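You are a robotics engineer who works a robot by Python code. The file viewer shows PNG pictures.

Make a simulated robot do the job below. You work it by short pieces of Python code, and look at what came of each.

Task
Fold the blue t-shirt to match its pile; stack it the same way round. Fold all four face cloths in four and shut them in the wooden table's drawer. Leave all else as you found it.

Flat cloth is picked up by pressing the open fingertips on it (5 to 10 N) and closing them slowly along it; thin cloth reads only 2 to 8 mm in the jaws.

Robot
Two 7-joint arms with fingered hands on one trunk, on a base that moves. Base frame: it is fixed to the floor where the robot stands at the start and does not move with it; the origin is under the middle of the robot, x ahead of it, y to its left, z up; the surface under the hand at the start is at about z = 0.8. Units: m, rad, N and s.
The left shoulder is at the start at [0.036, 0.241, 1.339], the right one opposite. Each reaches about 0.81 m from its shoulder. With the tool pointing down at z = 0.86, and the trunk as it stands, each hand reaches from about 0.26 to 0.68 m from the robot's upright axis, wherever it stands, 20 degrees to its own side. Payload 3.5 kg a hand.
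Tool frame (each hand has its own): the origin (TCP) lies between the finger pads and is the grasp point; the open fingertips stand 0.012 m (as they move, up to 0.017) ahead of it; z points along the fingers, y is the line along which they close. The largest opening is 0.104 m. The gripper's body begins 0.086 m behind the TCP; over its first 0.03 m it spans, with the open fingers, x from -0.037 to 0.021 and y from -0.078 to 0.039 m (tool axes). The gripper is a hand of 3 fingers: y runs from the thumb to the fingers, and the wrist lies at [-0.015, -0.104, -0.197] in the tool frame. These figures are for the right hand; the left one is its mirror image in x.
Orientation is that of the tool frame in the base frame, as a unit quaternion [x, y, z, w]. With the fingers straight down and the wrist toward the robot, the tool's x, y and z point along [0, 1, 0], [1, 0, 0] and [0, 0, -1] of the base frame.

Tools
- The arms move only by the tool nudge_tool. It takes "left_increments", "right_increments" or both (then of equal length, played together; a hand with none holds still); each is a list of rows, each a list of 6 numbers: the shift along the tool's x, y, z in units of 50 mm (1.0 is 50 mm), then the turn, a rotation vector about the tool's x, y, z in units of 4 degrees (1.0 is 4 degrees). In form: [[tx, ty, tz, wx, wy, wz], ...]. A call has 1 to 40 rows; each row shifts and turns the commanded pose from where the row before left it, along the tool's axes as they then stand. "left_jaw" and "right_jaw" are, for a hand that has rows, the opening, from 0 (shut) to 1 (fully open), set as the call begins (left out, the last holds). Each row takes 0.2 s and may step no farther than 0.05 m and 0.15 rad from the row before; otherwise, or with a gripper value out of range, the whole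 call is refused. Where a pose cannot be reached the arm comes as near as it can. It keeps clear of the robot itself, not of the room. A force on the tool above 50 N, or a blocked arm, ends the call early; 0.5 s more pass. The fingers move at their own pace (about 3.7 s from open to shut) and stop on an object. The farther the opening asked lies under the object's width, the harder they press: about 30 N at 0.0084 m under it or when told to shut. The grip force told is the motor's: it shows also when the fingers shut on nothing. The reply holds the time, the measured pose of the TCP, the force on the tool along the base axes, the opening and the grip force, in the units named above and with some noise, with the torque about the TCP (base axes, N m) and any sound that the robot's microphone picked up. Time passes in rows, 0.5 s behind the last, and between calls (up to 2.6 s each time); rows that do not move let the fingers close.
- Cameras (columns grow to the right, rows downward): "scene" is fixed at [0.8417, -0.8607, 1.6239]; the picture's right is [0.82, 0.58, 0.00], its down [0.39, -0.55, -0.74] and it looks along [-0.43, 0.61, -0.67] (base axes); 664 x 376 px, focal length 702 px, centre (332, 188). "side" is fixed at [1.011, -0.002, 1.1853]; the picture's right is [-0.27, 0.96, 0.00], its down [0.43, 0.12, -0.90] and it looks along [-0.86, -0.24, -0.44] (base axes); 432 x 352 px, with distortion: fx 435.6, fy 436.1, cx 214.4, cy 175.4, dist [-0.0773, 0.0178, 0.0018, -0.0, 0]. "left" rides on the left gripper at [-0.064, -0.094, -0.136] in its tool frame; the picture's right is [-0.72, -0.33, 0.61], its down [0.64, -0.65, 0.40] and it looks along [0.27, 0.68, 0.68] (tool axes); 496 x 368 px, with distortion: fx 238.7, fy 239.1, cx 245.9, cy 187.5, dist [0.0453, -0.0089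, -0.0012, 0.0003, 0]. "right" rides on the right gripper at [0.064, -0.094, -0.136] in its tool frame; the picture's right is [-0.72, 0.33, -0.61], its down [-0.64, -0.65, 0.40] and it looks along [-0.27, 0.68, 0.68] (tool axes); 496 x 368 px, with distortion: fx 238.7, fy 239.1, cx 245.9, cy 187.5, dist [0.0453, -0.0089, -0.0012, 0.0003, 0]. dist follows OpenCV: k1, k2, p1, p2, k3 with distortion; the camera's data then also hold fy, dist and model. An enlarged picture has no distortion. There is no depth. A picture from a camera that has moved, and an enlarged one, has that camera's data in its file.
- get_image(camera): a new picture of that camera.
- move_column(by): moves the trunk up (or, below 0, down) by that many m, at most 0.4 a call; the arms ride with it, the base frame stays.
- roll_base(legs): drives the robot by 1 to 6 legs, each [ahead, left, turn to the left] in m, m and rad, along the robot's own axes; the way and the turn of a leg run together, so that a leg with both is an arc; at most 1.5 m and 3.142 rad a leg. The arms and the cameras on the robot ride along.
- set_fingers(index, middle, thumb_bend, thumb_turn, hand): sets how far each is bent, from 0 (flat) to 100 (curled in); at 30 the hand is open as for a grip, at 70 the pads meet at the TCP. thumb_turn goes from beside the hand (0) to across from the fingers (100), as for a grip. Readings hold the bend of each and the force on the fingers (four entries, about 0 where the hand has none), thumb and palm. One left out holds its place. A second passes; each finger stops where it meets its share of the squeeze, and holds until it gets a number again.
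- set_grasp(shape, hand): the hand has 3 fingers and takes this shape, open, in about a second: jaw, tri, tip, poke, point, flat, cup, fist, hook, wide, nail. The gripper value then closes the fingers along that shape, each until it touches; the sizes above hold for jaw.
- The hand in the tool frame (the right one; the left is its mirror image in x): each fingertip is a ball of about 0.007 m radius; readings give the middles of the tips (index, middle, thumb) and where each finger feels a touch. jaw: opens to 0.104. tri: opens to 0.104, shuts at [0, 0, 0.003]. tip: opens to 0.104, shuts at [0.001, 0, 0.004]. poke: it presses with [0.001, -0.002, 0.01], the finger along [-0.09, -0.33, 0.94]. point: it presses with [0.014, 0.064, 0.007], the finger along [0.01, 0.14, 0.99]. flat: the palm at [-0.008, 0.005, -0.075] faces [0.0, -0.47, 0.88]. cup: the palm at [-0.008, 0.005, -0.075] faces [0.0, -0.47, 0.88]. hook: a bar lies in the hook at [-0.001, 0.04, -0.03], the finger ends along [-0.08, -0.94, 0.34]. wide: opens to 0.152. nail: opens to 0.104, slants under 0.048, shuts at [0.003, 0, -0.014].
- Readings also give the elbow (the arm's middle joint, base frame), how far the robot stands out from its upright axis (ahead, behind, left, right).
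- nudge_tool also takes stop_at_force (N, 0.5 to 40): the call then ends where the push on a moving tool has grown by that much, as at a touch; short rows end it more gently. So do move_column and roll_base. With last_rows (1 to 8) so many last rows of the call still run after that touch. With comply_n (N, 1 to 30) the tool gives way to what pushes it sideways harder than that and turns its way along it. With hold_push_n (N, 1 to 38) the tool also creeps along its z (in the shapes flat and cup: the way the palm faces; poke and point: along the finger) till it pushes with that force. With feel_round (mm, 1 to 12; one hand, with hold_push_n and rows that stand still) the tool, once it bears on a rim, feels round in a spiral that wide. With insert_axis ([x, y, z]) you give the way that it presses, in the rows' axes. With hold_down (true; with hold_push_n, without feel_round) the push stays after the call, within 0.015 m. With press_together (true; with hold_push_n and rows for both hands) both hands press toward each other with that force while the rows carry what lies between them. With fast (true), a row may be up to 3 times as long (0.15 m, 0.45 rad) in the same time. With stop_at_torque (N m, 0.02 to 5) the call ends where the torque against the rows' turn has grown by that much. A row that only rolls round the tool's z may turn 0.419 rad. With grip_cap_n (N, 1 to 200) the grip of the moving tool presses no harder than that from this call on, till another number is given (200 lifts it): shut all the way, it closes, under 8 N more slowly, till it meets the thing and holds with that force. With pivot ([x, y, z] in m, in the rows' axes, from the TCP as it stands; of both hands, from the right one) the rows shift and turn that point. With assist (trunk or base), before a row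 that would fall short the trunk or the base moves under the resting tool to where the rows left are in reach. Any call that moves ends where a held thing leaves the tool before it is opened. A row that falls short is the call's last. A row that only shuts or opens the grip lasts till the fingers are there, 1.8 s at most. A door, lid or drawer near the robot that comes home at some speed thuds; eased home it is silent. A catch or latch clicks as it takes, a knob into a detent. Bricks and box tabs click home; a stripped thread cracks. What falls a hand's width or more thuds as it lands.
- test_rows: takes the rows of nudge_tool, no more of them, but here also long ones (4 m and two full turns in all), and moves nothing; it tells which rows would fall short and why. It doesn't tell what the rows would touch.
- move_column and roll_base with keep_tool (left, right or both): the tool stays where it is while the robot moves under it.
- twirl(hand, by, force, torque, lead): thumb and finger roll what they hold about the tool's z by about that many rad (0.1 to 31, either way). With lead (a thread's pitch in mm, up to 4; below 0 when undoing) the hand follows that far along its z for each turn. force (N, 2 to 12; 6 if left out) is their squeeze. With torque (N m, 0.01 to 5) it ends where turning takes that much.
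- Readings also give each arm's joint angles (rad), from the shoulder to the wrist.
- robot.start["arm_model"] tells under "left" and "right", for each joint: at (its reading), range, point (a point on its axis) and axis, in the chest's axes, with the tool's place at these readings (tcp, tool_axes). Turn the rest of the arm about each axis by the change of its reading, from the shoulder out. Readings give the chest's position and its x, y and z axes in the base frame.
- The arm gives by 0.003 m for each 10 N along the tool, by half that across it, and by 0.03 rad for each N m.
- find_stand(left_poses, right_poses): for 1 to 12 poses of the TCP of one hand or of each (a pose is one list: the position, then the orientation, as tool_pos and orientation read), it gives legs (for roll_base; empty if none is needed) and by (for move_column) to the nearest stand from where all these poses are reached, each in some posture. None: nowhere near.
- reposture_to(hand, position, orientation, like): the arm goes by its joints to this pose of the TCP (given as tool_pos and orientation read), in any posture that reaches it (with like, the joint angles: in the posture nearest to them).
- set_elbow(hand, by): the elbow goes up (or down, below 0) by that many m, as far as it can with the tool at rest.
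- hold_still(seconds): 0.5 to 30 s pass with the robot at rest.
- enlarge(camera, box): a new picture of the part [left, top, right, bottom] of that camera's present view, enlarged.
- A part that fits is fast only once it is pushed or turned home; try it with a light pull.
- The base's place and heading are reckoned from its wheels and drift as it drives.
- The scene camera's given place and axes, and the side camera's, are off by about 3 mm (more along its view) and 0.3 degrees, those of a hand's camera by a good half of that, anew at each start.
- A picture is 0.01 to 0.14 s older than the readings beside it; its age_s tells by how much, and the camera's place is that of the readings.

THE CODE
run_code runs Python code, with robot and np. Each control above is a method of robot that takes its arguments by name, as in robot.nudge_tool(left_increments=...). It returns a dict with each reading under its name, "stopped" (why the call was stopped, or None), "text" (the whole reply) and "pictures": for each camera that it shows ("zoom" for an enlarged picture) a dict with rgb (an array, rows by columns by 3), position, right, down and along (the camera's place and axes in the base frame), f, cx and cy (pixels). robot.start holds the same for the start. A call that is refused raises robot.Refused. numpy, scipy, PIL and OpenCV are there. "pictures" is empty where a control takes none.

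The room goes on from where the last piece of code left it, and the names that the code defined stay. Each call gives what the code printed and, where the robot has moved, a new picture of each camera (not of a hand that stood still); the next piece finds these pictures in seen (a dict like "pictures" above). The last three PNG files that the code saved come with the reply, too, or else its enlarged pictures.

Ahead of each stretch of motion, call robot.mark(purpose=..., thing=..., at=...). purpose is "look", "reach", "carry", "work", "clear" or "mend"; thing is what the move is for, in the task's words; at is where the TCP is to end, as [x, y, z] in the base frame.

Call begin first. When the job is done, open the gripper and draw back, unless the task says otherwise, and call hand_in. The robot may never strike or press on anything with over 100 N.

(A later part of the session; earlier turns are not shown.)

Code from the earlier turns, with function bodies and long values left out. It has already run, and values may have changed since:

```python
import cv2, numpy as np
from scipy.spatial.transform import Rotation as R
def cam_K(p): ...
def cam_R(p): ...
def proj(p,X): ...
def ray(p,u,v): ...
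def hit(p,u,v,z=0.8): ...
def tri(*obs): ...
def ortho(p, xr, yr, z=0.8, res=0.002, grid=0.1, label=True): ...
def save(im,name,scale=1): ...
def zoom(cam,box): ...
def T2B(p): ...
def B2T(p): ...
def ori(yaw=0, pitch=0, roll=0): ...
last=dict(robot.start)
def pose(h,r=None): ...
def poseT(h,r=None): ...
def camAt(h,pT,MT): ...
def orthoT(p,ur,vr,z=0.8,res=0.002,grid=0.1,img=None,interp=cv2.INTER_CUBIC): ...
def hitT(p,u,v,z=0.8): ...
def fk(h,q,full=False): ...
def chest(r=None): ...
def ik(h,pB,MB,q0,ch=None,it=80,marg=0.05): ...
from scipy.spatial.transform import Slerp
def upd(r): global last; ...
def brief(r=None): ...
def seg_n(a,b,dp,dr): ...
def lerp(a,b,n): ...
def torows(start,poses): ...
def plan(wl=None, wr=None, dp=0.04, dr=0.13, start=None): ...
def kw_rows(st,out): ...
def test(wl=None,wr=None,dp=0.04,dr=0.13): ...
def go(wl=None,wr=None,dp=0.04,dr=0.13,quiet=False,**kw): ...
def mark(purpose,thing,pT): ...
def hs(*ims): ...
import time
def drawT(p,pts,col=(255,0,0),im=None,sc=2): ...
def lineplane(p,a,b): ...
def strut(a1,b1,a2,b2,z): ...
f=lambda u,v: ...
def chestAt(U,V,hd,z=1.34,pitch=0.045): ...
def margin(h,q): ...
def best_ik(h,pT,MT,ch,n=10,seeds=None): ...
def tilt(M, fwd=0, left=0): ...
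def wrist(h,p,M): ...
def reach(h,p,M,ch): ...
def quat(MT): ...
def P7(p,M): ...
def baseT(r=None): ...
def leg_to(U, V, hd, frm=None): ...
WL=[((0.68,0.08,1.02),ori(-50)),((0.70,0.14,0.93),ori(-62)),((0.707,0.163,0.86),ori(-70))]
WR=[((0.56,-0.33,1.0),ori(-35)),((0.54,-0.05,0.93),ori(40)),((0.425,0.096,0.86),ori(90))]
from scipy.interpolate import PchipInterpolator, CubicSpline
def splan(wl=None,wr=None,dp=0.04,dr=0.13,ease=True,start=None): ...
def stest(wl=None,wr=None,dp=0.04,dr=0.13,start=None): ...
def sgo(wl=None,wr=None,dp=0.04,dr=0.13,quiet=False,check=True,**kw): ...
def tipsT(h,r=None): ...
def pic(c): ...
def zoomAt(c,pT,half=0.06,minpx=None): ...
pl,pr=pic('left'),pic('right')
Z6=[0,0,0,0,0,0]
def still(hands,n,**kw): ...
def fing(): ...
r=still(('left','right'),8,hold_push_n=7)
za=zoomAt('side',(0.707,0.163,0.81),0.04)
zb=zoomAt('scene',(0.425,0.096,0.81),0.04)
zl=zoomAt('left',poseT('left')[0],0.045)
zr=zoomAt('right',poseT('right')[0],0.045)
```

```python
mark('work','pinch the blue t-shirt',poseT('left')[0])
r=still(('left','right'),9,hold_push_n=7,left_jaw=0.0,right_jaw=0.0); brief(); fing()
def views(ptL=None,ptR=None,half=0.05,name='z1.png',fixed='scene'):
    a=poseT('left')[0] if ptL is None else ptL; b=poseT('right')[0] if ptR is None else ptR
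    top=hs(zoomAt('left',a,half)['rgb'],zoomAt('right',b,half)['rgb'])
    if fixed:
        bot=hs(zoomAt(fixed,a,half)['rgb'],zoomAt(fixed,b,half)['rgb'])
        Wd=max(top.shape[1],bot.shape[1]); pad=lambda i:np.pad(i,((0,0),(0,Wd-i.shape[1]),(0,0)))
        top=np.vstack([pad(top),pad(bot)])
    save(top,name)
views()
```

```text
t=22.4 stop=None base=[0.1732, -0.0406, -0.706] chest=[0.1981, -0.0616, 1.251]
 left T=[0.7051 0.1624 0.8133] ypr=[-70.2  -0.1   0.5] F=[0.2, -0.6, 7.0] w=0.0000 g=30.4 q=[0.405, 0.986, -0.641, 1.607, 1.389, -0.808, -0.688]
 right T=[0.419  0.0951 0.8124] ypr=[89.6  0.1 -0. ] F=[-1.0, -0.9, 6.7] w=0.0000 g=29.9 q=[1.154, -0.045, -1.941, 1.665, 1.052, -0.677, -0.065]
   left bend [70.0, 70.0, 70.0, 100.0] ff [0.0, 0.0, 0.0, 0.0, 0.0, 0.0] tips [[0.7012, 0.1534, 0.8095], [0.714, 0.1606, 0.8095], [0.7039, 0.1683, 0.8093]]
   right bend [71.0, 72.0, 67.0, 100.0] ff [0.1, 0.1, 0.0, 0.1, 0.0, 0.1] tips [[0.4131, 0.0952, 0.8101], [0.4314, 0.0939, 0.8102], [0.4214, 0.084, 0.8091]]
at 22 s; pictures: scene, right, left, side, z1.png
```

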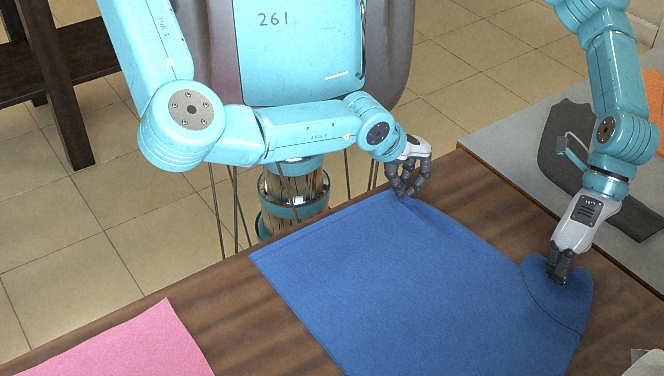

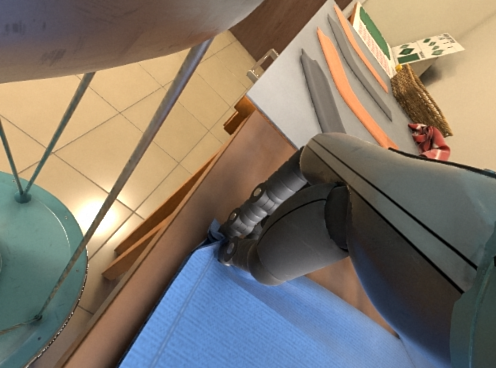

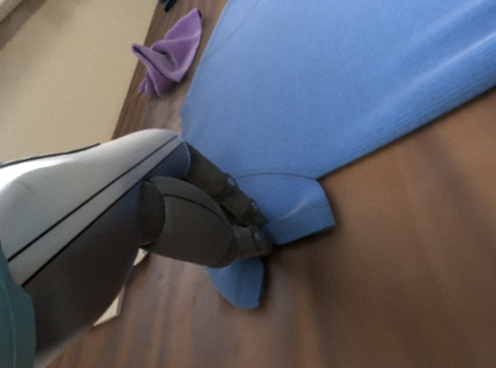

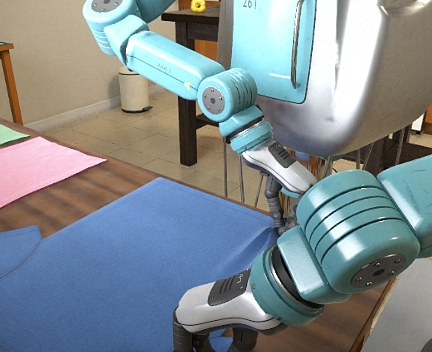

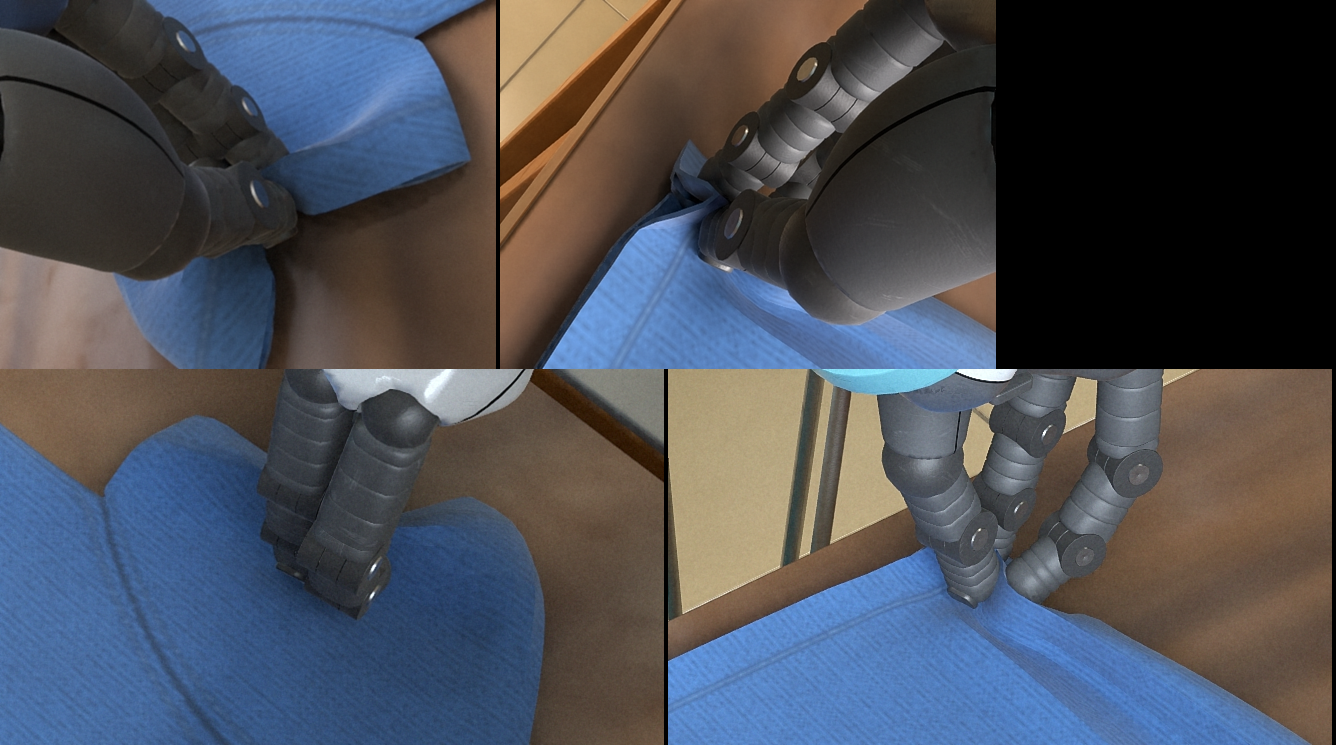

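```python
s1=pic('scene'); o0=orthoT(s1,(0.35,0.88),(-0.33,0.25),z=0.803,res=0.001,grid=0.05)
mark('work','fold the left side of the blue t-shirt',(0.705,0.07,0.90))
sgo([((0.708,0.150,0.845),ori(-72)),((0.712,0.11,0.885),ori(-78,-5)),((0.714,0.05,0.90),ori(-85,-10))],
    [((0.417,0.088,0.826),ori(90)),((0.416,0.072,0.840),ori(90,6)),((0.416,0.052,0.845),ori(90,14))],dp=0.016)
fing(); views(half=0.09)
save(hs(o0,orthoT(pic('scene'),(0.35,0.88),(-0.33,0.25),z=0.803,res=0.001,grid=0.05)),'o.png')
```

```text
t=24.9 stop=None base=[0.1732, -0.0406, -0.706] chest=[0.1989, -0.0614, 1.2511]
 left T=[0.7138 0.0504 0.8963] ypr=[-84.8  10.1  -0. ] F=[0.2, -0.2, 0.4] w=0.0000 g=30.2 q=[0.855, 0.707, -0.817, 1.583, 1.218, -1.3, -0.536]
 right T=[0.4173 0.0515 0.8424] ypr=[ 90.  -14.    0.3] F=[0.2, 0.3, -0.9] w=0.0000 g=29.7 q=[1.14, 0.25, -1.883, 1.84, 1.258, -0.466, -0.391]
   left bend [70.0, 70.0, 70.0, 100.0] ff [0.0, 0.1, 0.1, 0.0, 0.0, 0.1] tips [[0.7076, 0.0434, 0.8913], [0.7215, 0.0475, 0.8918], [0.714, 0.057, 0.8934]]
   right bend [71.0, 72.0, 68.0, 100.0] ff [0.0, 0.0, 0.0, 0.1, 0.0, 0.1] tips [[0.4114, 0.0521, 0.8402], [0.4307, 0.0515, 0.8393], [0.4197, 0.0415, 0.8365]]
at 27 s; pictures: scene, right, left, side, z1.png, o.png
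```

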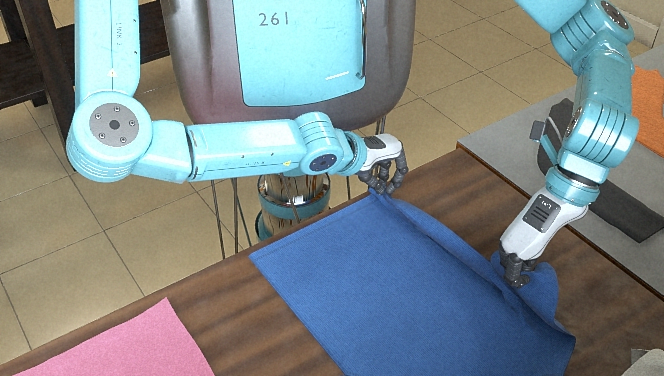

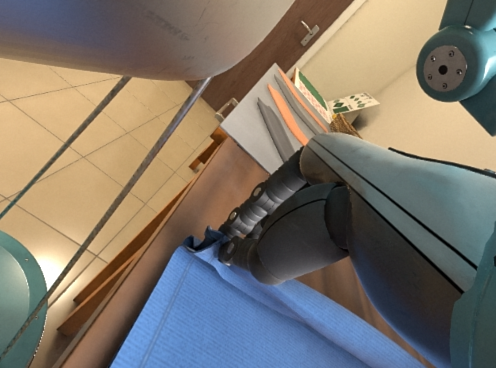

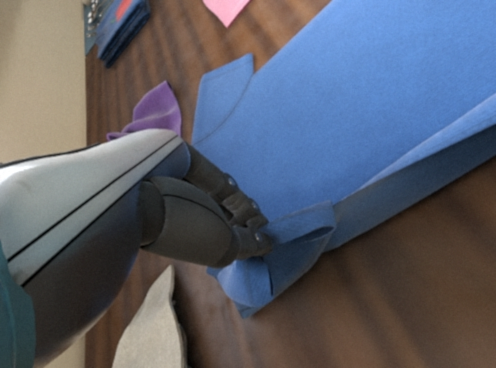

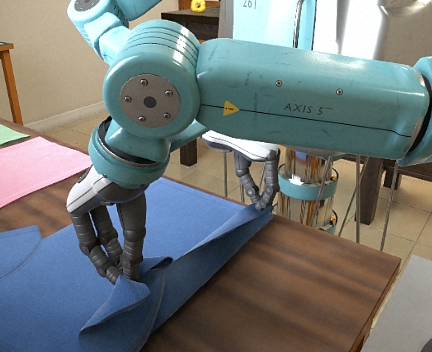

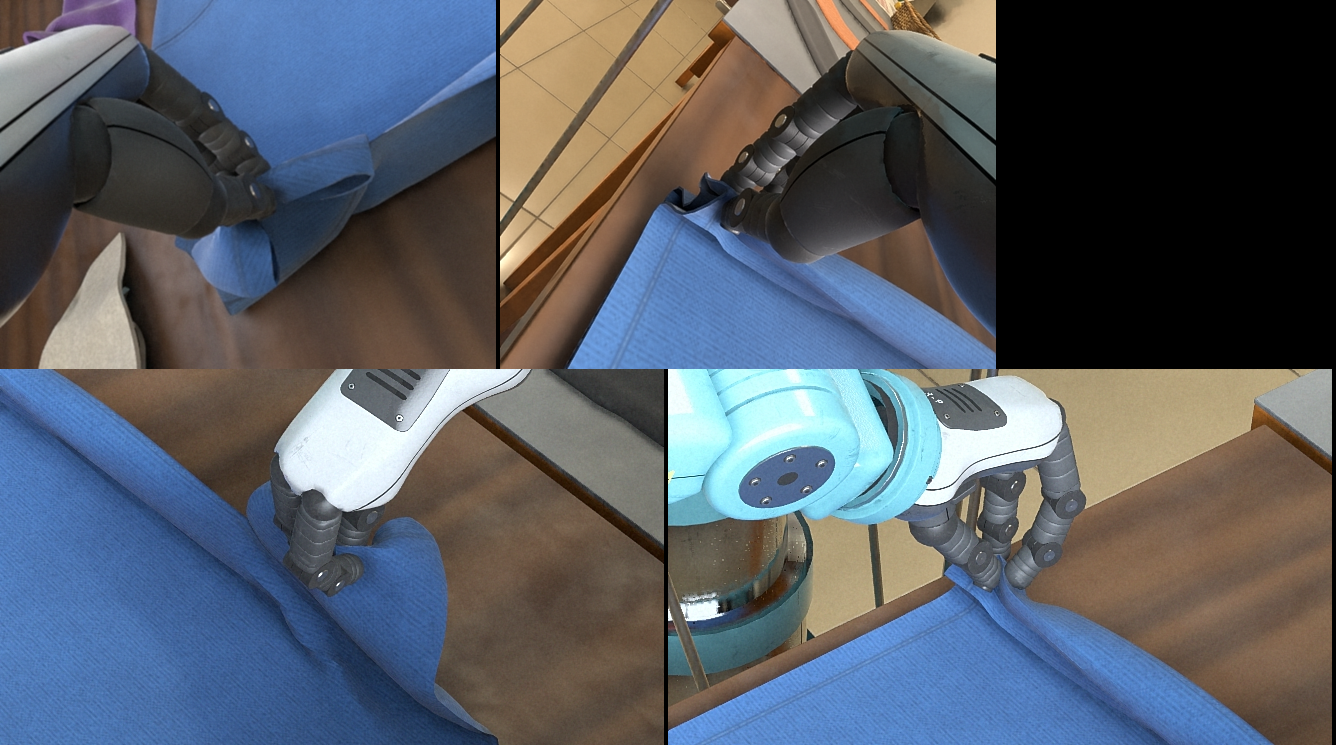

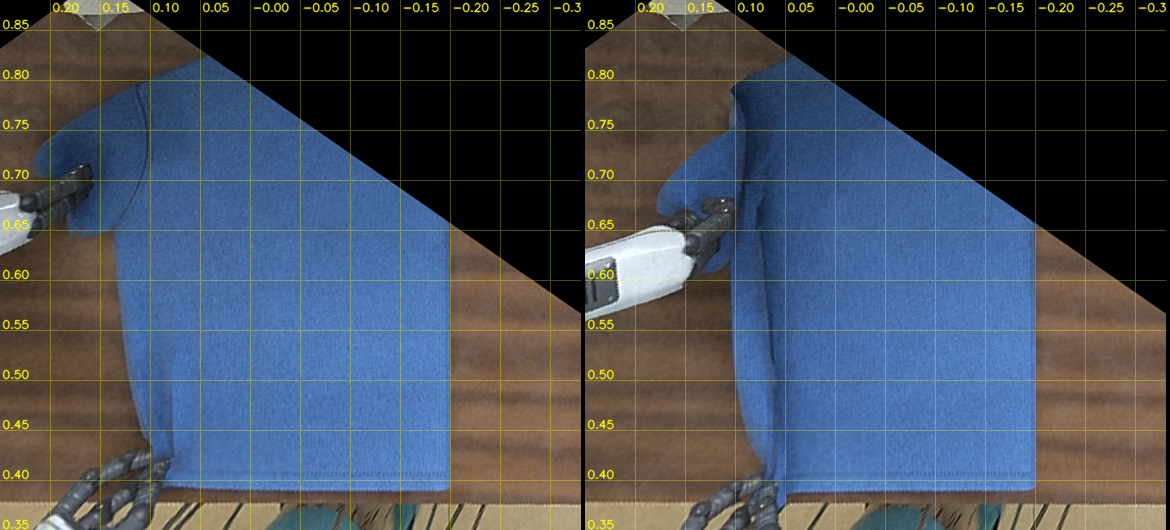

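```python
mark('work','fold the left side of the blue t-shirt',(0.712,-0.06,0.83))
WL=[((0.714,-0.005,0.885),ori(-92,-24)),((0.713,-0.045,0.855),ori(-97,-38)),((0.712,-0.062,0.830),ori(-100,-48))]
WR=[((0.416,0.030,0.843),ori(90,26)),((0.416,0.012,0.834),ori(90,36)),((0.416,0.003,0.826),ori(90,42))]
if stest(WL,WR,dp=0.016,dr=0.09):
    sgo(WL,WR,dp=0.016,dr=0.09); print(last['left_elbow'],last['right_elbow'])
    fing(); views(half=0.09)
    save(hs(orthoT(pic('scene'),(0.35,0.88),(-0.33,0.25),z=0.806,res=0.001,grid=0.05),orthoT(pic('side'),(0.35,0.88),(-0.33,0.25),z=0.806,res=0.001,grid=0.05)),'o.png')
```

```text
9 rows: ['every row is in reach']
t=29.8 stop=None base=[0.1732, -0.0406, -0.706] chest=[0.1986, -0.0616, 1.2515]
 left T=[ 0.7104 -0.0603  0.8311] ypr=[-100.    47.9   -0. ] F=[1.9, -0.9, 0.4] w=0.0000 g=30.1 q=[1.234, -0.251, -1.236, 0.232, 0.894, -1.386, -0.857]
 right T=[0.4156 0.0027 0.8265] ypr=[ 90.2 -42.2  -0.2] F=[0.9, 0.0, -1.0] w=0.0000 g=30.0 q=[0.618, 0.48, -1.388, 1.567, 2.255, -0.761, -1.826]
[0.504, -0.14, 1.139] [0.093, -0.438, 1.009]
   left bend [70.0, 71.0, 70.0, 100.0] ff [0.0, 0.0, 0.1, 0.1, 0.0, 0.0] tips [[0.7034, -0.0611, 0.8233], [0.7177, -0.0617, 0.8254], [0.7108, -0.0534, 0.8324]]
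   right bend [71.0, 72.0, 68.0, 100.0] ff [0.0, 0.0, 0.0, 0.0, 0.0, 0.1] tips [[0.4097, 0.0043, 0.8248], [0.429, 0.0042, 0.8238], [0.418, -0.0033, 0.8166]]
at 30 s; pictures: scene, right, left, side, z1.png, o.png
```

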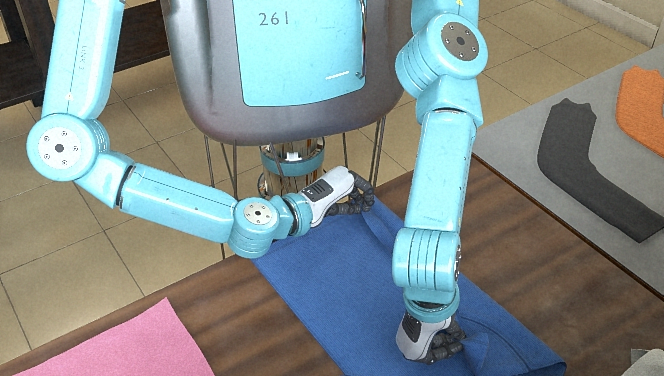

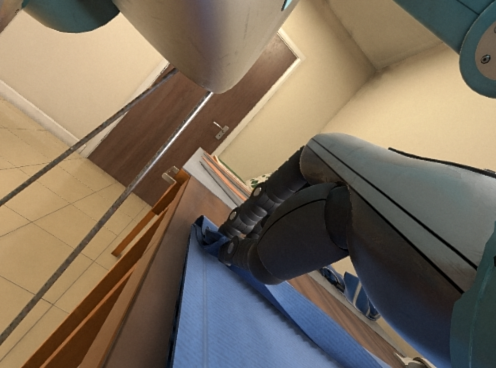

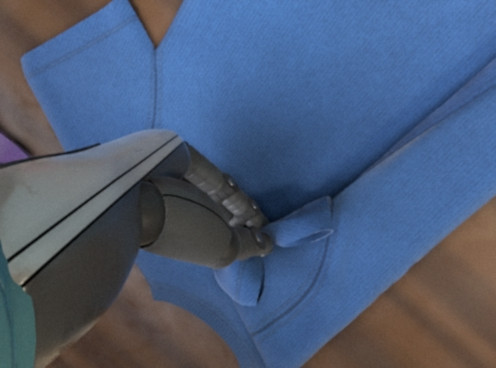

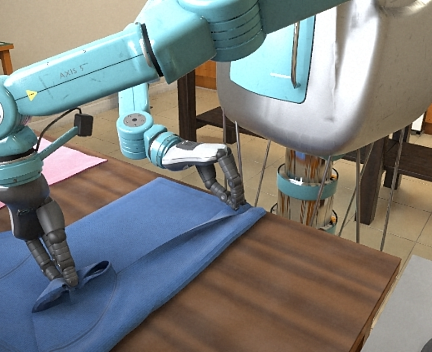

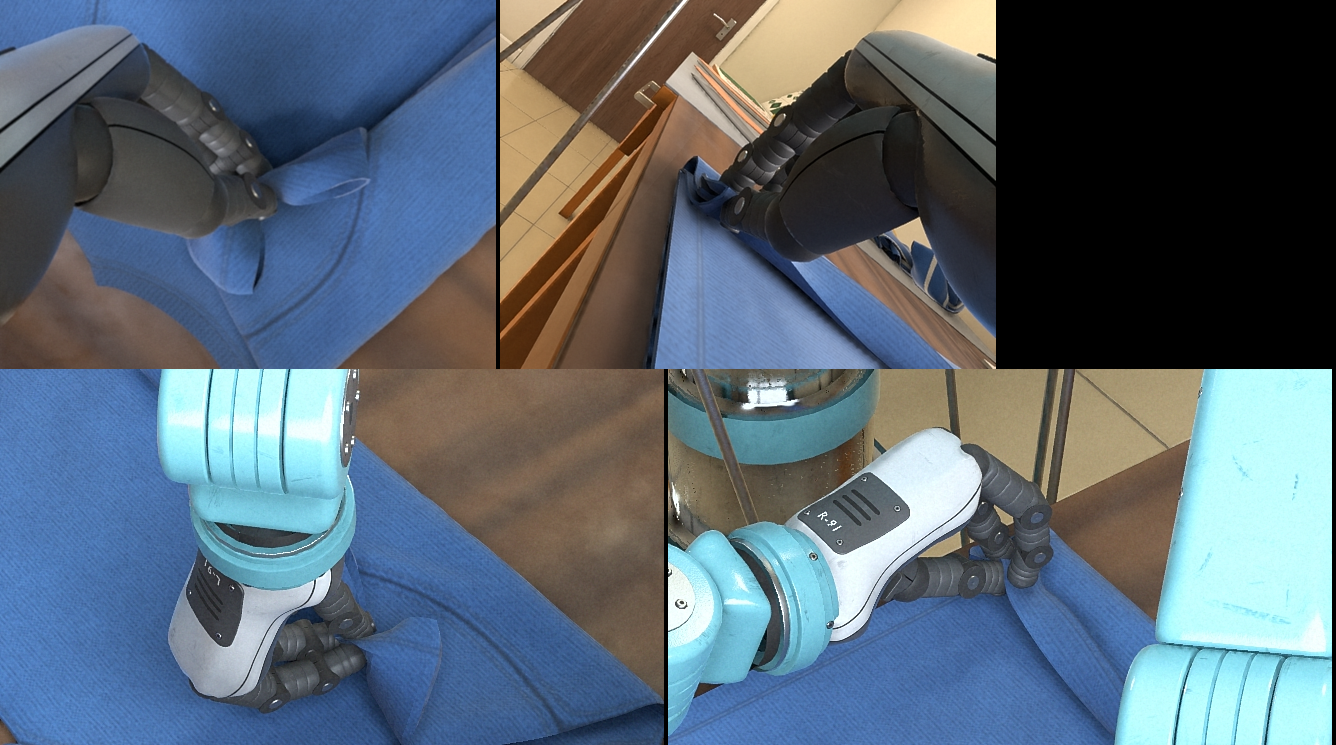

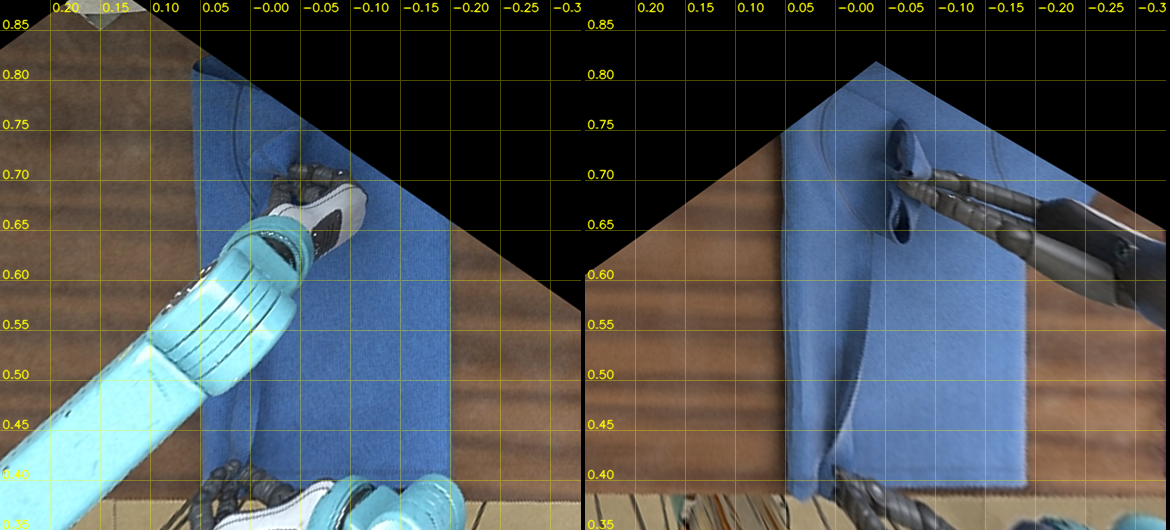

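```python
mark('clear','the left side of the blue t-shirt',(0.70,-0.14,0.85))
WL=[((0.710,-0.070,0.832),ori(-95,-42)),((0.708,-0.10,0.830),ori(-85,-28)),((0.705,-0.135,0.830),ori(-78,-18)),((0.70,-0.15,0.87),ori(-70,-10))]
WR=[((0.416,-0.003,0.831),ori(90,40)),((0.416,-0.025,0.830),ori(90,32)),((0.416,-0.055,0.829),ori(90,24)),((0.42,-0.075,0.87),ori(85,15))]
if stest(WL,WR,dp=0.012,dr=0.09):
    st,out=splan(WL,WR,dp=0.012,dr=0.09); k=kw_rows(st,out)
    k={n:[Z6]*4+v for n,v in k.items()}
    upd(robot.nudge_tool(**k,left_jaw=0.22,right_jaw=0.22)); brief()
    views((0.70,-0.06,0.81),(0.42,0.0,0.81),half=0.09)
    save(hs(orthoT(pic('scene'),(0.35,0.88),(-0.33,0.25),z=0.806,res=0.001,grid=0.05),orthoT(pic('side'),(0.35,0.88),(-0.33,0.25),z=0.806,res=0.001,grid=0.05)),'o.png')
```

```text
15 rows: ['every row is in reach']
t=35.3 stop=None base=[0.1732, -0.0406, -0.706] chest=[0.1988, -0.0615, 1.251]
 left T=[ 0.6998 -0.1497  0.8702] ypr=[-70.3  10.   -0.4] F=[0.3, -0.9, -0.1] w=0.0239 g=0.1 q=[1.164, 0.223, -1.281, 1.148, 1.068, -1.042, 0.0]
 right T=[ 0.4196 -0.0753  0.8695] ypr=[ 85.2 -15.3  -0. ] F=[0.7, 0.1, -0.8] w=0.0207 g=0.0 q=[1.21, 0.677, -1.845, 2.037, 1.606, -0.463, -0.791]
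at 35 s; pictures: scene, right, left, side, z1.png, o.png
```

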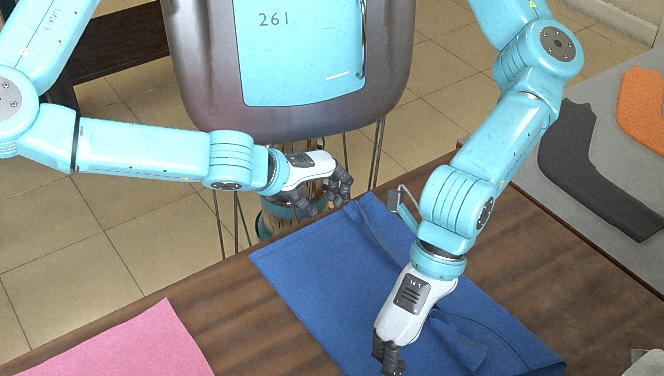

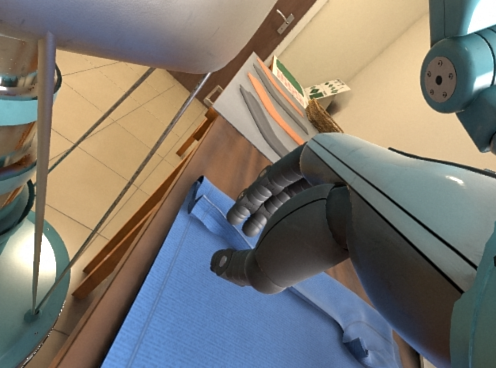

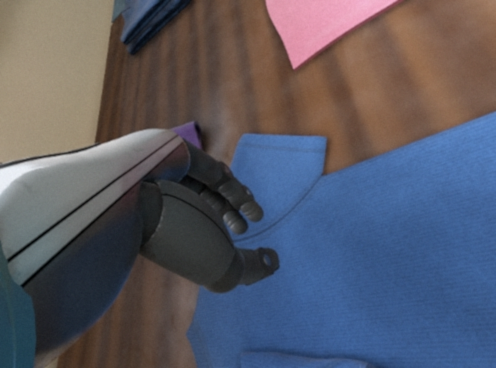

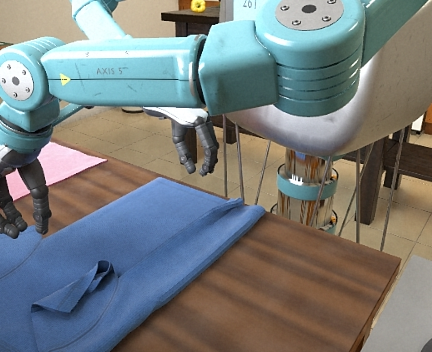

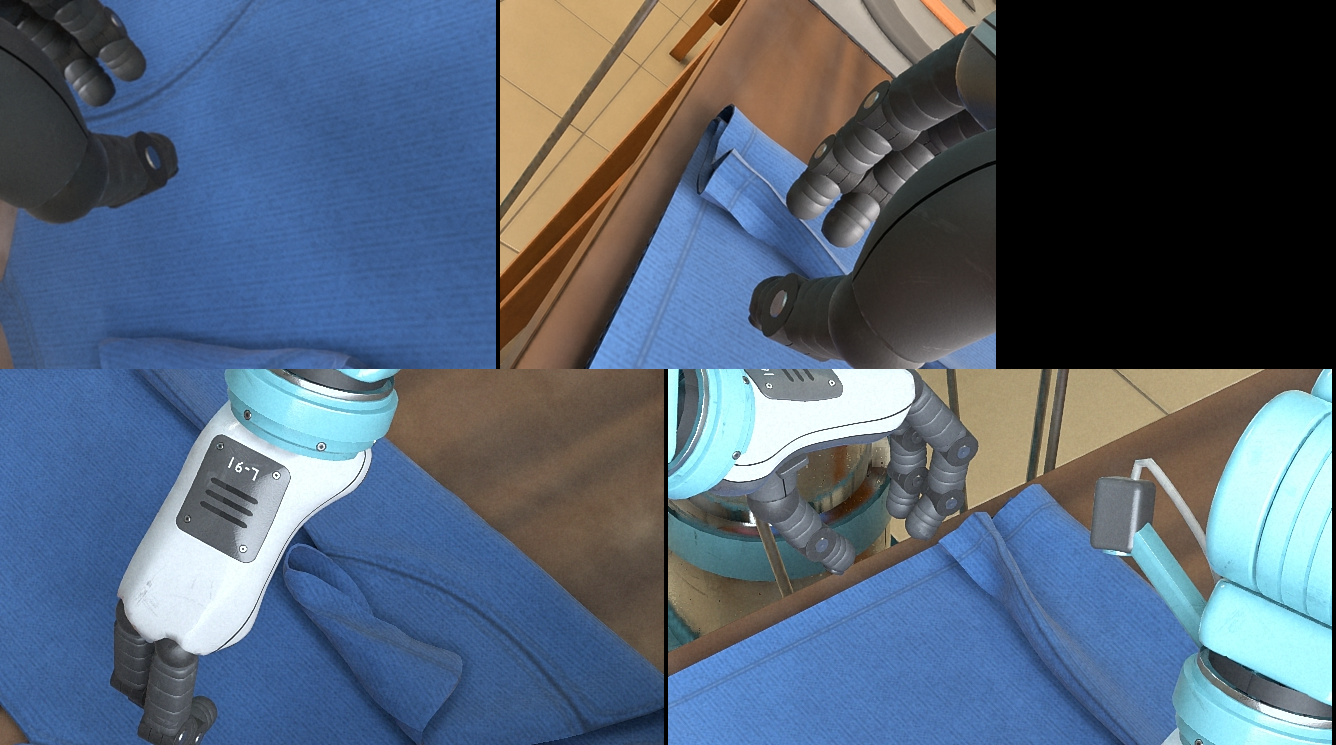

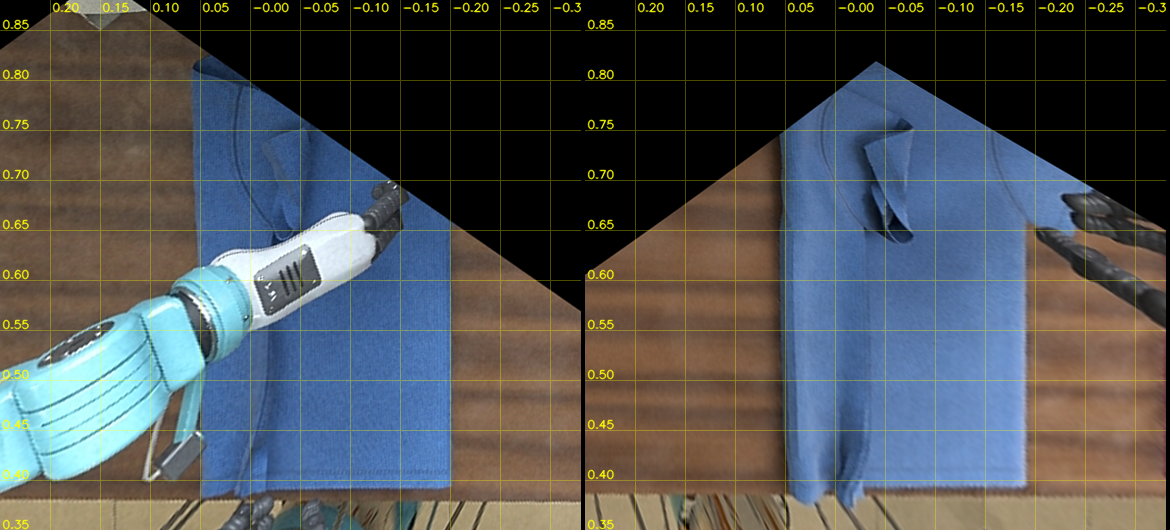

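```python
za=zoomAt('side',(0.70,-0.04,0.812),0.06); zb=zoomAt('side',(0.41,0.01,0.812),0.04); zc=zoomAt('right',(0.41,0.01,0.812),0.04); zd=zoomAt('scene',(0.70,-0.04,0.812),0.06)
save(np.vstack([hs(cv2.resize(za['rgb'],(648,523)),cv2.resize(zb['rgb'],(648,523))),hs(cv2.resize(zd['rgb'],(648,367)),cv2.resize(zc['rgb'],(648,481)))]),'z1.png')
s1=pic('scene'); s2=pic('side')
X,e=tri((s1,487,350),(s2,68,312)); print(B2T(X),e)
```

```text
[ 0.74068208 -0.02060967  0.81470972] [0.0009804409550424169, 0.0009804409550423498]
at 35 s; pictures: z1.png
```

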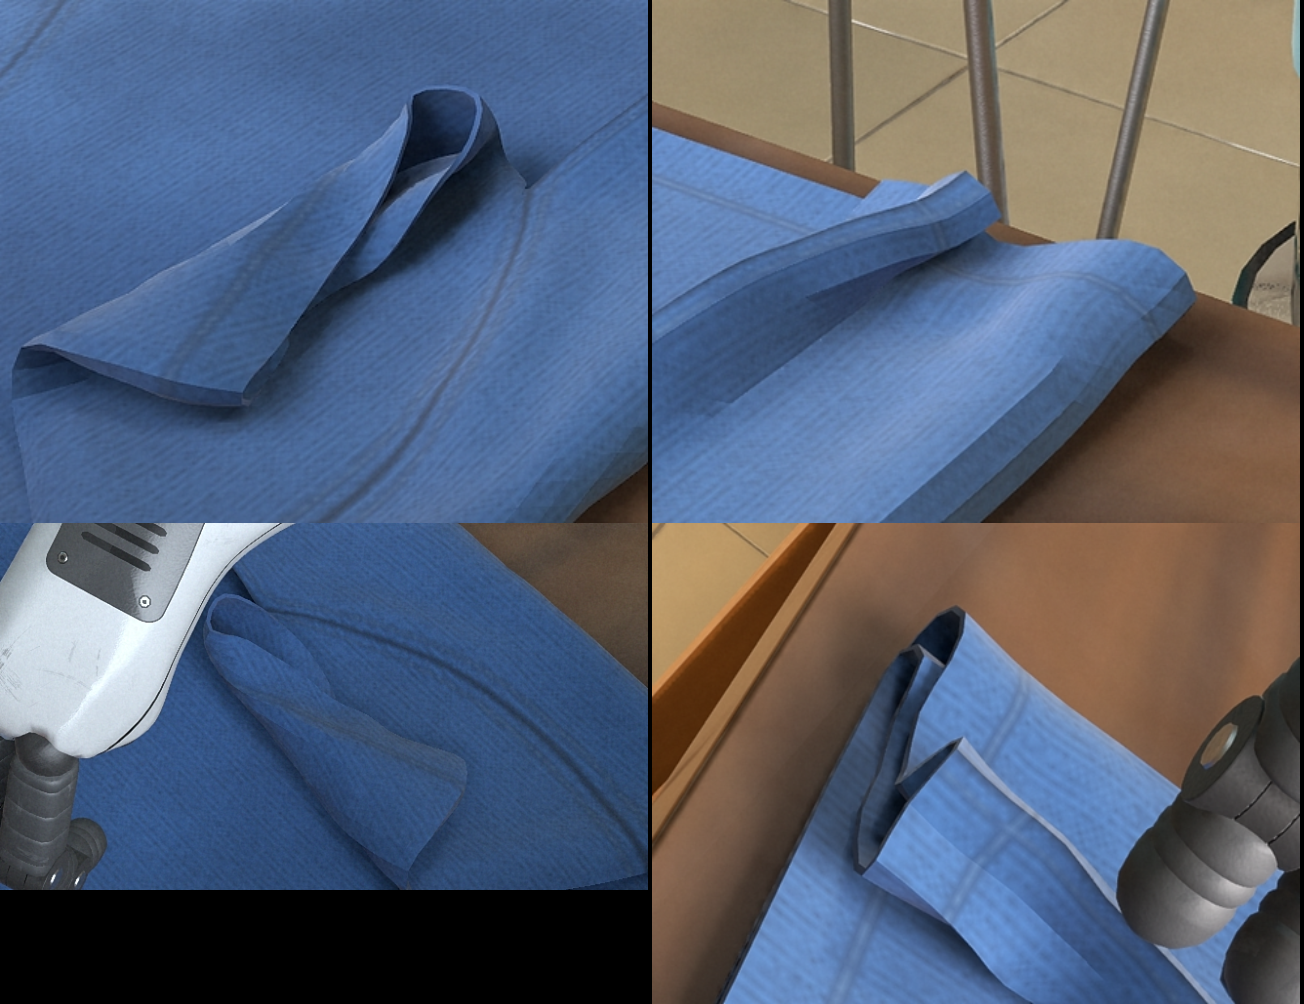

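```python
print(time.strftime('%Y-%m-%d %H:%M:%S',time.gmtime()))
mark('mend','smooth the curled edges of the blue t-shirt',(0.69,-0.13,0.824))
WL=[((0.69,-0.05,0.875),ori(-45,0)),((0.685,0.005,0.85),ori(-25,0)),((0.685,0.005,0.825),ori(-25,0))]
WR=[((0.425,-0.02,0.868),ori(70,5)),((0.425,0.022,0.85),ori(60,0)),((0.425,0.022,0.824),ori(60,0))]
sgo(WL,WR,dp=0.03,left_jaw=0.25,right_jaw=0.0)
WL=[((0.683,-0.06,0.8245),ori(-25,0)),((0.675,-0.125,0.823),ori(-25,0)),((0.67,-0.14,0.87),ori(-25,0))]
WR=[((0.425,-0.015,0.8235),ori(60,0)),((0.425,-0.06,0.822),ori(60,0)),((0.43,-0.08,0.87),ori(60,0))]
sgo(WL,WR,dp=0.014)
def both(name='o.png',z=0.808,ur=(0.35,0.88),vr=(-0.33,0.25)):
    save(hs(orthoT(pic('scene'),ur,vr,z=z,res=0.001,grid=0.05),orthoT(pic('side'),ur,vr,z=z,res=0.001,grid=0.05)),name)
both()
za=zoomAt('side',(0.70,-0.04,0.812),0.08); zb=zoomAt('side',(0.43,0.0,0.812),0.06)
save(hs(cv2.resize(za['rgb'],(648,523)),cv2.resize(zb['rgb'],(648,523))),'z1.png')
```

```text
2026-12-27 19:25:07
Traceback (most recent call last):
  File "code23", line 6, in <module>
    sgo(WL,WR,dp=0.03,left_jaw=0.25,right_jaw=0.0)
    ~~~^^^^^^^^^^^^^^^^^^^^^^^^^^^^^^^^^^^^^^^^^^^
  File "code16", line 36, in sgo
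    if 'every row is in reach' not in t: raise RuntimeError(t)
                                         ^^^^^^^^^^^^^^^^^^^^^
RuntimeError: right hand would fall short: row 6 (row 6: the arm would meet the robot's body; short by 0.016 m and 0.052 rad; another posture of the arm reaches the last pose; with assist the robot looks for a place from which the rows are in reach)
left fingertips at the last pose, as now bent (base frame): [[0.654, -0.249, 0.821], [0.666, -0.237, 0.821], [0.632, -0.218, 0.822]]
right fingertips at the last pose, as now bent (base frame): [[0.417, -0.109, 0.819], [0.429, -0.122, 0.819], [0.392, -0.138, 0.82]]
at 35 s; pictures: scene, side
```

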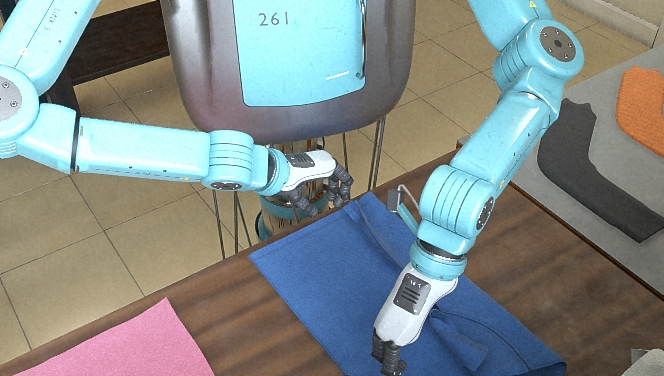

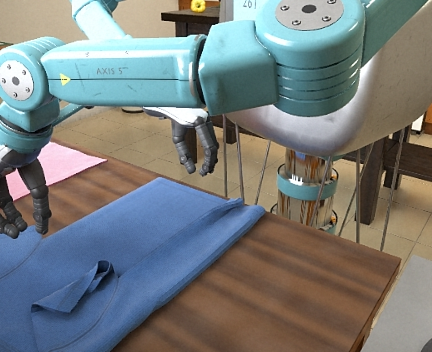

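```python
def both(name='o.png',z=0.808,ur=(0.35,0.88),vr=(-0.33,0.25)):
    save(hs(orthoT(pic('scene'),ur,vr,z=z,res=0.001,grid=0.05),orthoT(pic('side'),ur,vr,z=z,res=0.001,grid=0.05)),name)
WL1=[((0.69,-0.05,0.875),ori(-50,0)),((0.685,0.005,0.85),ori(-35,0)),((0.685,0.005,0.825),ori(-35,0))]
WR1=[((0.422,-0.02,0.868),ori(88,8)),((0.422,0.025,0.85),ori(88,5)),((0.422,0.025,0.824),ori(88,5))]
WL2=[((0.683,-0.06,0.8245),None),((0.675,-0.125,0.823),None),((0.67,-0.14,0.87),None)]
WR2=[((0.422,-0.015,0.8235),None),((0.422,-0.06,0.822),None),((0.43,-0.08,0.87),None)]
if stest(WL1+WL2,WR1+WR2,dp=0.03):
    sgo(WL1,WR1,dp=0.03,left_jaw=0.25,right_jaw=0.0)
    sgo(WL2,WR2,dp=0.014)
    both()
    za=zoomAt('side',(0.70,-0.04,0.812),0.08); zb=zoomAt('side',(0.43,0.0,0.812),0.06)
    save(hs(cv2.resize(za['rgb'],(648,523)),cv2.resize(zb['rgb'],(648,523))),'z1.png')
```

```text
15 rows: ['every row is in reach']
t=37.4 stop=None base=[0.1732, -0.0406, -0.706] chest=[0.1987, -0.0615, 1.2517]
 left T=[0.6853 0.0047 0.8248] ypr=[-34.9  -0.3  -0.1] F=[0.0, -0.1, 0.3] w=0.0272 g=0.0 q=[0.777, 0.726, -1.192, 1.808, 0.396, -1.014, 0.908]
 right T=[0.4222 0.0254 0.8231] ypr=[87.8 -4.8  0. ] F=[0.5, 0.3, 0.3] w=0.0000 g=29.7 q=[1.138, 0.246, -1.878, 1.845, 1.098, -0.618, -0.227]
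t=41.6 stop=None base=[0.1732, -0.0406, -0.706] chest=[0.1988, -0.0615, 1.2515]
 left T=[ 0.6702 -0.1404  0.8694] ypr=[-35.   -0.3  -0.2] F=[-0.1, -0.3, -0.2] w=0.0272 g=0.1 q=[0.927, 0.297, -1.199, 1.587, 0.363, -1.248, 0.925]
 right T=[ 0.4304 -0.0802  0.8699] ypr=[87.8 -4.8  0. ] F=[0.0, 0.2, -0.6] w=0.0000 g=6.2 q=[1.34, 0.564, -1.904, 2.03, 1.442, -0.586, -0.531]
at 42 s; pictures: scene, right, left, side, o.png, z1.png
```

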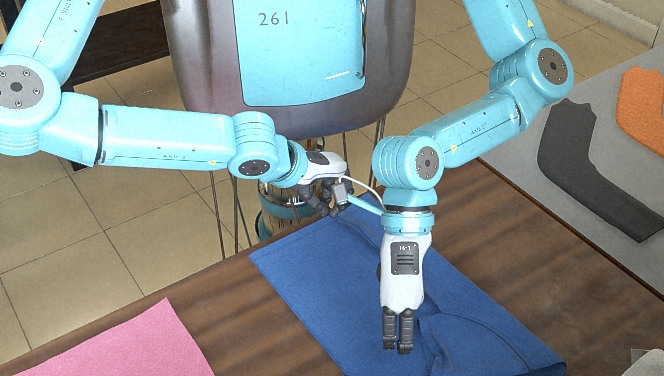

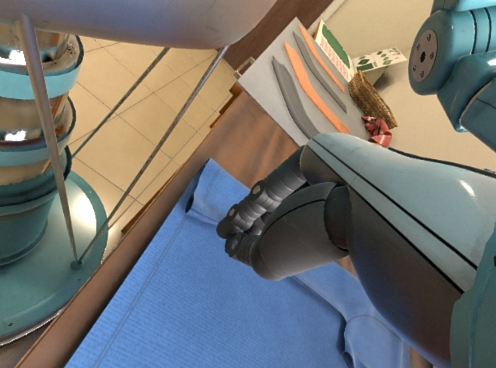

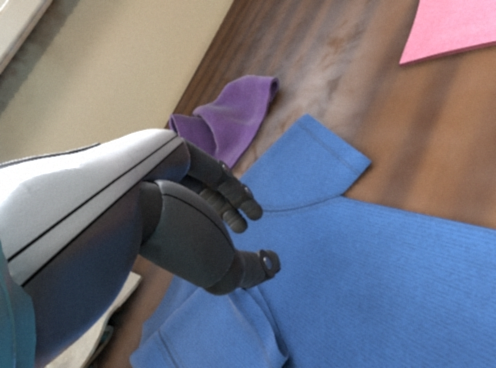

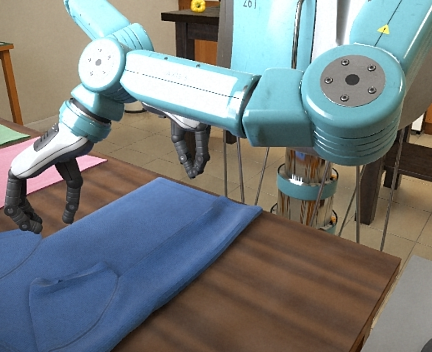

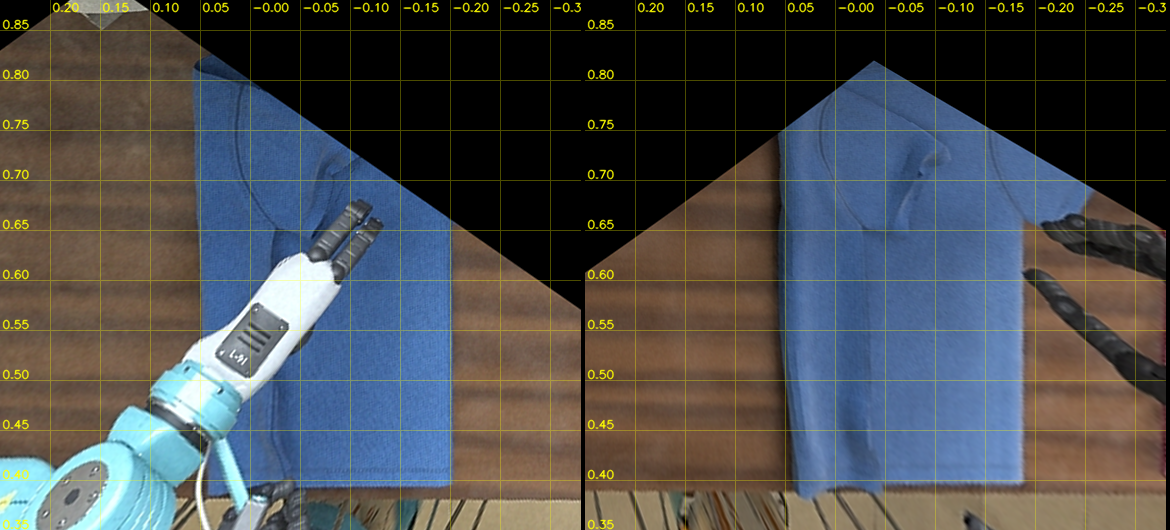

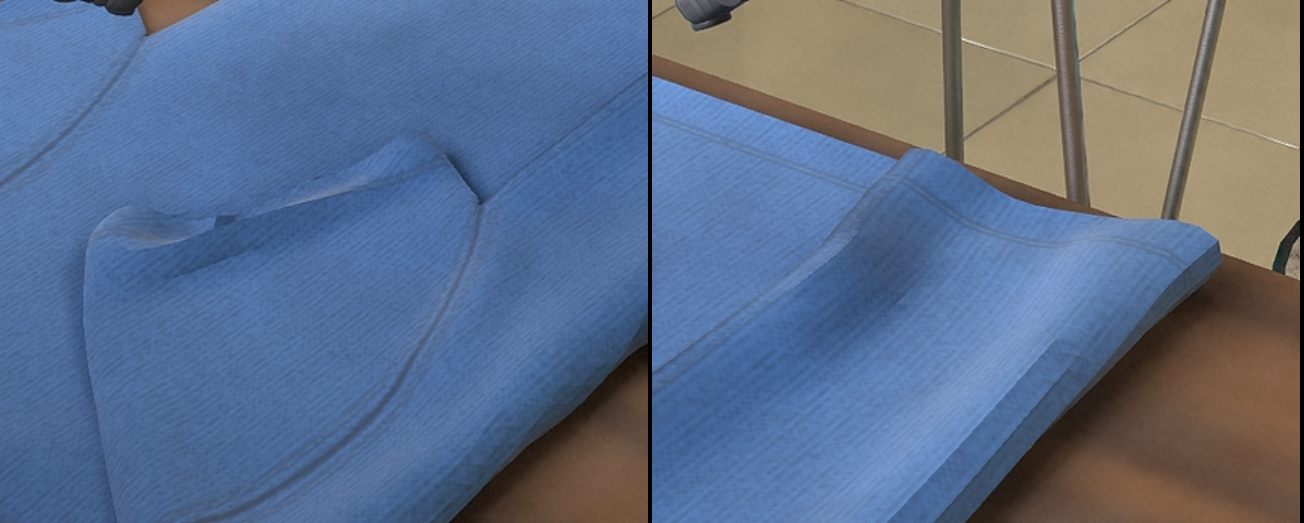

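```python
mark('reach','the blue t-shirt, right sleeve and hem corner',(0.70,-0.24,0.85))
r=upd(robot.roll_base(legs=[leg_to(0.178,-0.085,20)])); brief(); print(baseT())
WL=[((0.56,0.06,0.90),ori(-35)),((0.46,-0.08,0.88),ori(-80)),((0.42,-0.18,0.85),ori(-90))]
WR=[((0.50,-0.18,0.90),ori(100)),((0.63,-0.26,0.88),ori(80)),((0.70,-0.24,0.85),ori(70))]
if stest(WL,WR):
    sgo(WL,WR,left_jaw=0.27,right_jaw=0.27); fing()
    pl,pr=pic('left'),pic('right')
    save(hs(orthoT(pl,(0.35,0.6),(-0.3,-0.05),z=0.803,res=0.0005,grid=0.05),orthoT(pr,(0.6,0.85),(-0.35,-0.1),z=0.803,res=0.0005,grid=0.05)),'o.png')
```

```text
t=44.1 stop=None base=[0.1385, -0.1384, 0.017] chest=[0.1714, -0.1392, 1.2515]
 left T=[0.6545 0.1223 0.8695] ypr=[6.6 0.  0.2] F=[-0.4, -0.2, -0.2] w=0.0272 g=0.1 q=[0.929, 0.293, -1.199, 1.581, 0.368, -1.255, 0.922]
 right T=[0.4356 0.008  0.8707] ypr=[129.5  -4.8   0. ] F=[0.2, 0.1, -0.1] w=0.0000 g=2.7 q=[1.342, 0.564, -1.904, 2.032, 1.442, -0.588, -0.529]
(np.float64(0.1776270556457665), np.float64(-0.0823737767897999), np.float64(21.074028251722403))
15 rows: ['every row is in reach']
t=47.6 stop=None base=[0.1385, -0.1386, 0.018] chest=[0.1716, -0.1392, 1.2513]
 left T=[ 0.4205 -0.1801  0.8502] ypr=[-90.   -0.1  -0.3] F=[0.4, 0.1, -0.5] w=0.0287 g=0.2 q=[0.895, -0.063, -1.611, 1.688, 0.96, -1.037, -0.244]
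 right T=[ 0.6996 -0.2401  0.8496] ypr=[69.9  0.3  0. ] F=[-0.6, 0.2, -0.1] w=0.0302 g=0.1 q=[1.421, 1.253, -1.967, 1.733, 1.836, -0.384, -0.677]
   left bend [59.0, 60.0, 59.0, 100.0] ff [0.0, 0.1, 0.0, 0.1, 0.0, 0.1] tips [[0.4147, -0.2019, 0.8465], [0.4313, -0.2003, 0.8463], [0.4208, -0.1583, 0.8477]]
   right bend [60.0, 59.0, 58.0, 100.0] ff [0.0, 0.1, 0.0, 0.0, 0.0, 0.0] tips [[0.7008, -0.2186, 0.8461], [0.7165, -0.2247, 0.8449], [0.6918, -0.2606, 0.8468]]
at 48 s; pictures: scene, right, left, side, o.png
```

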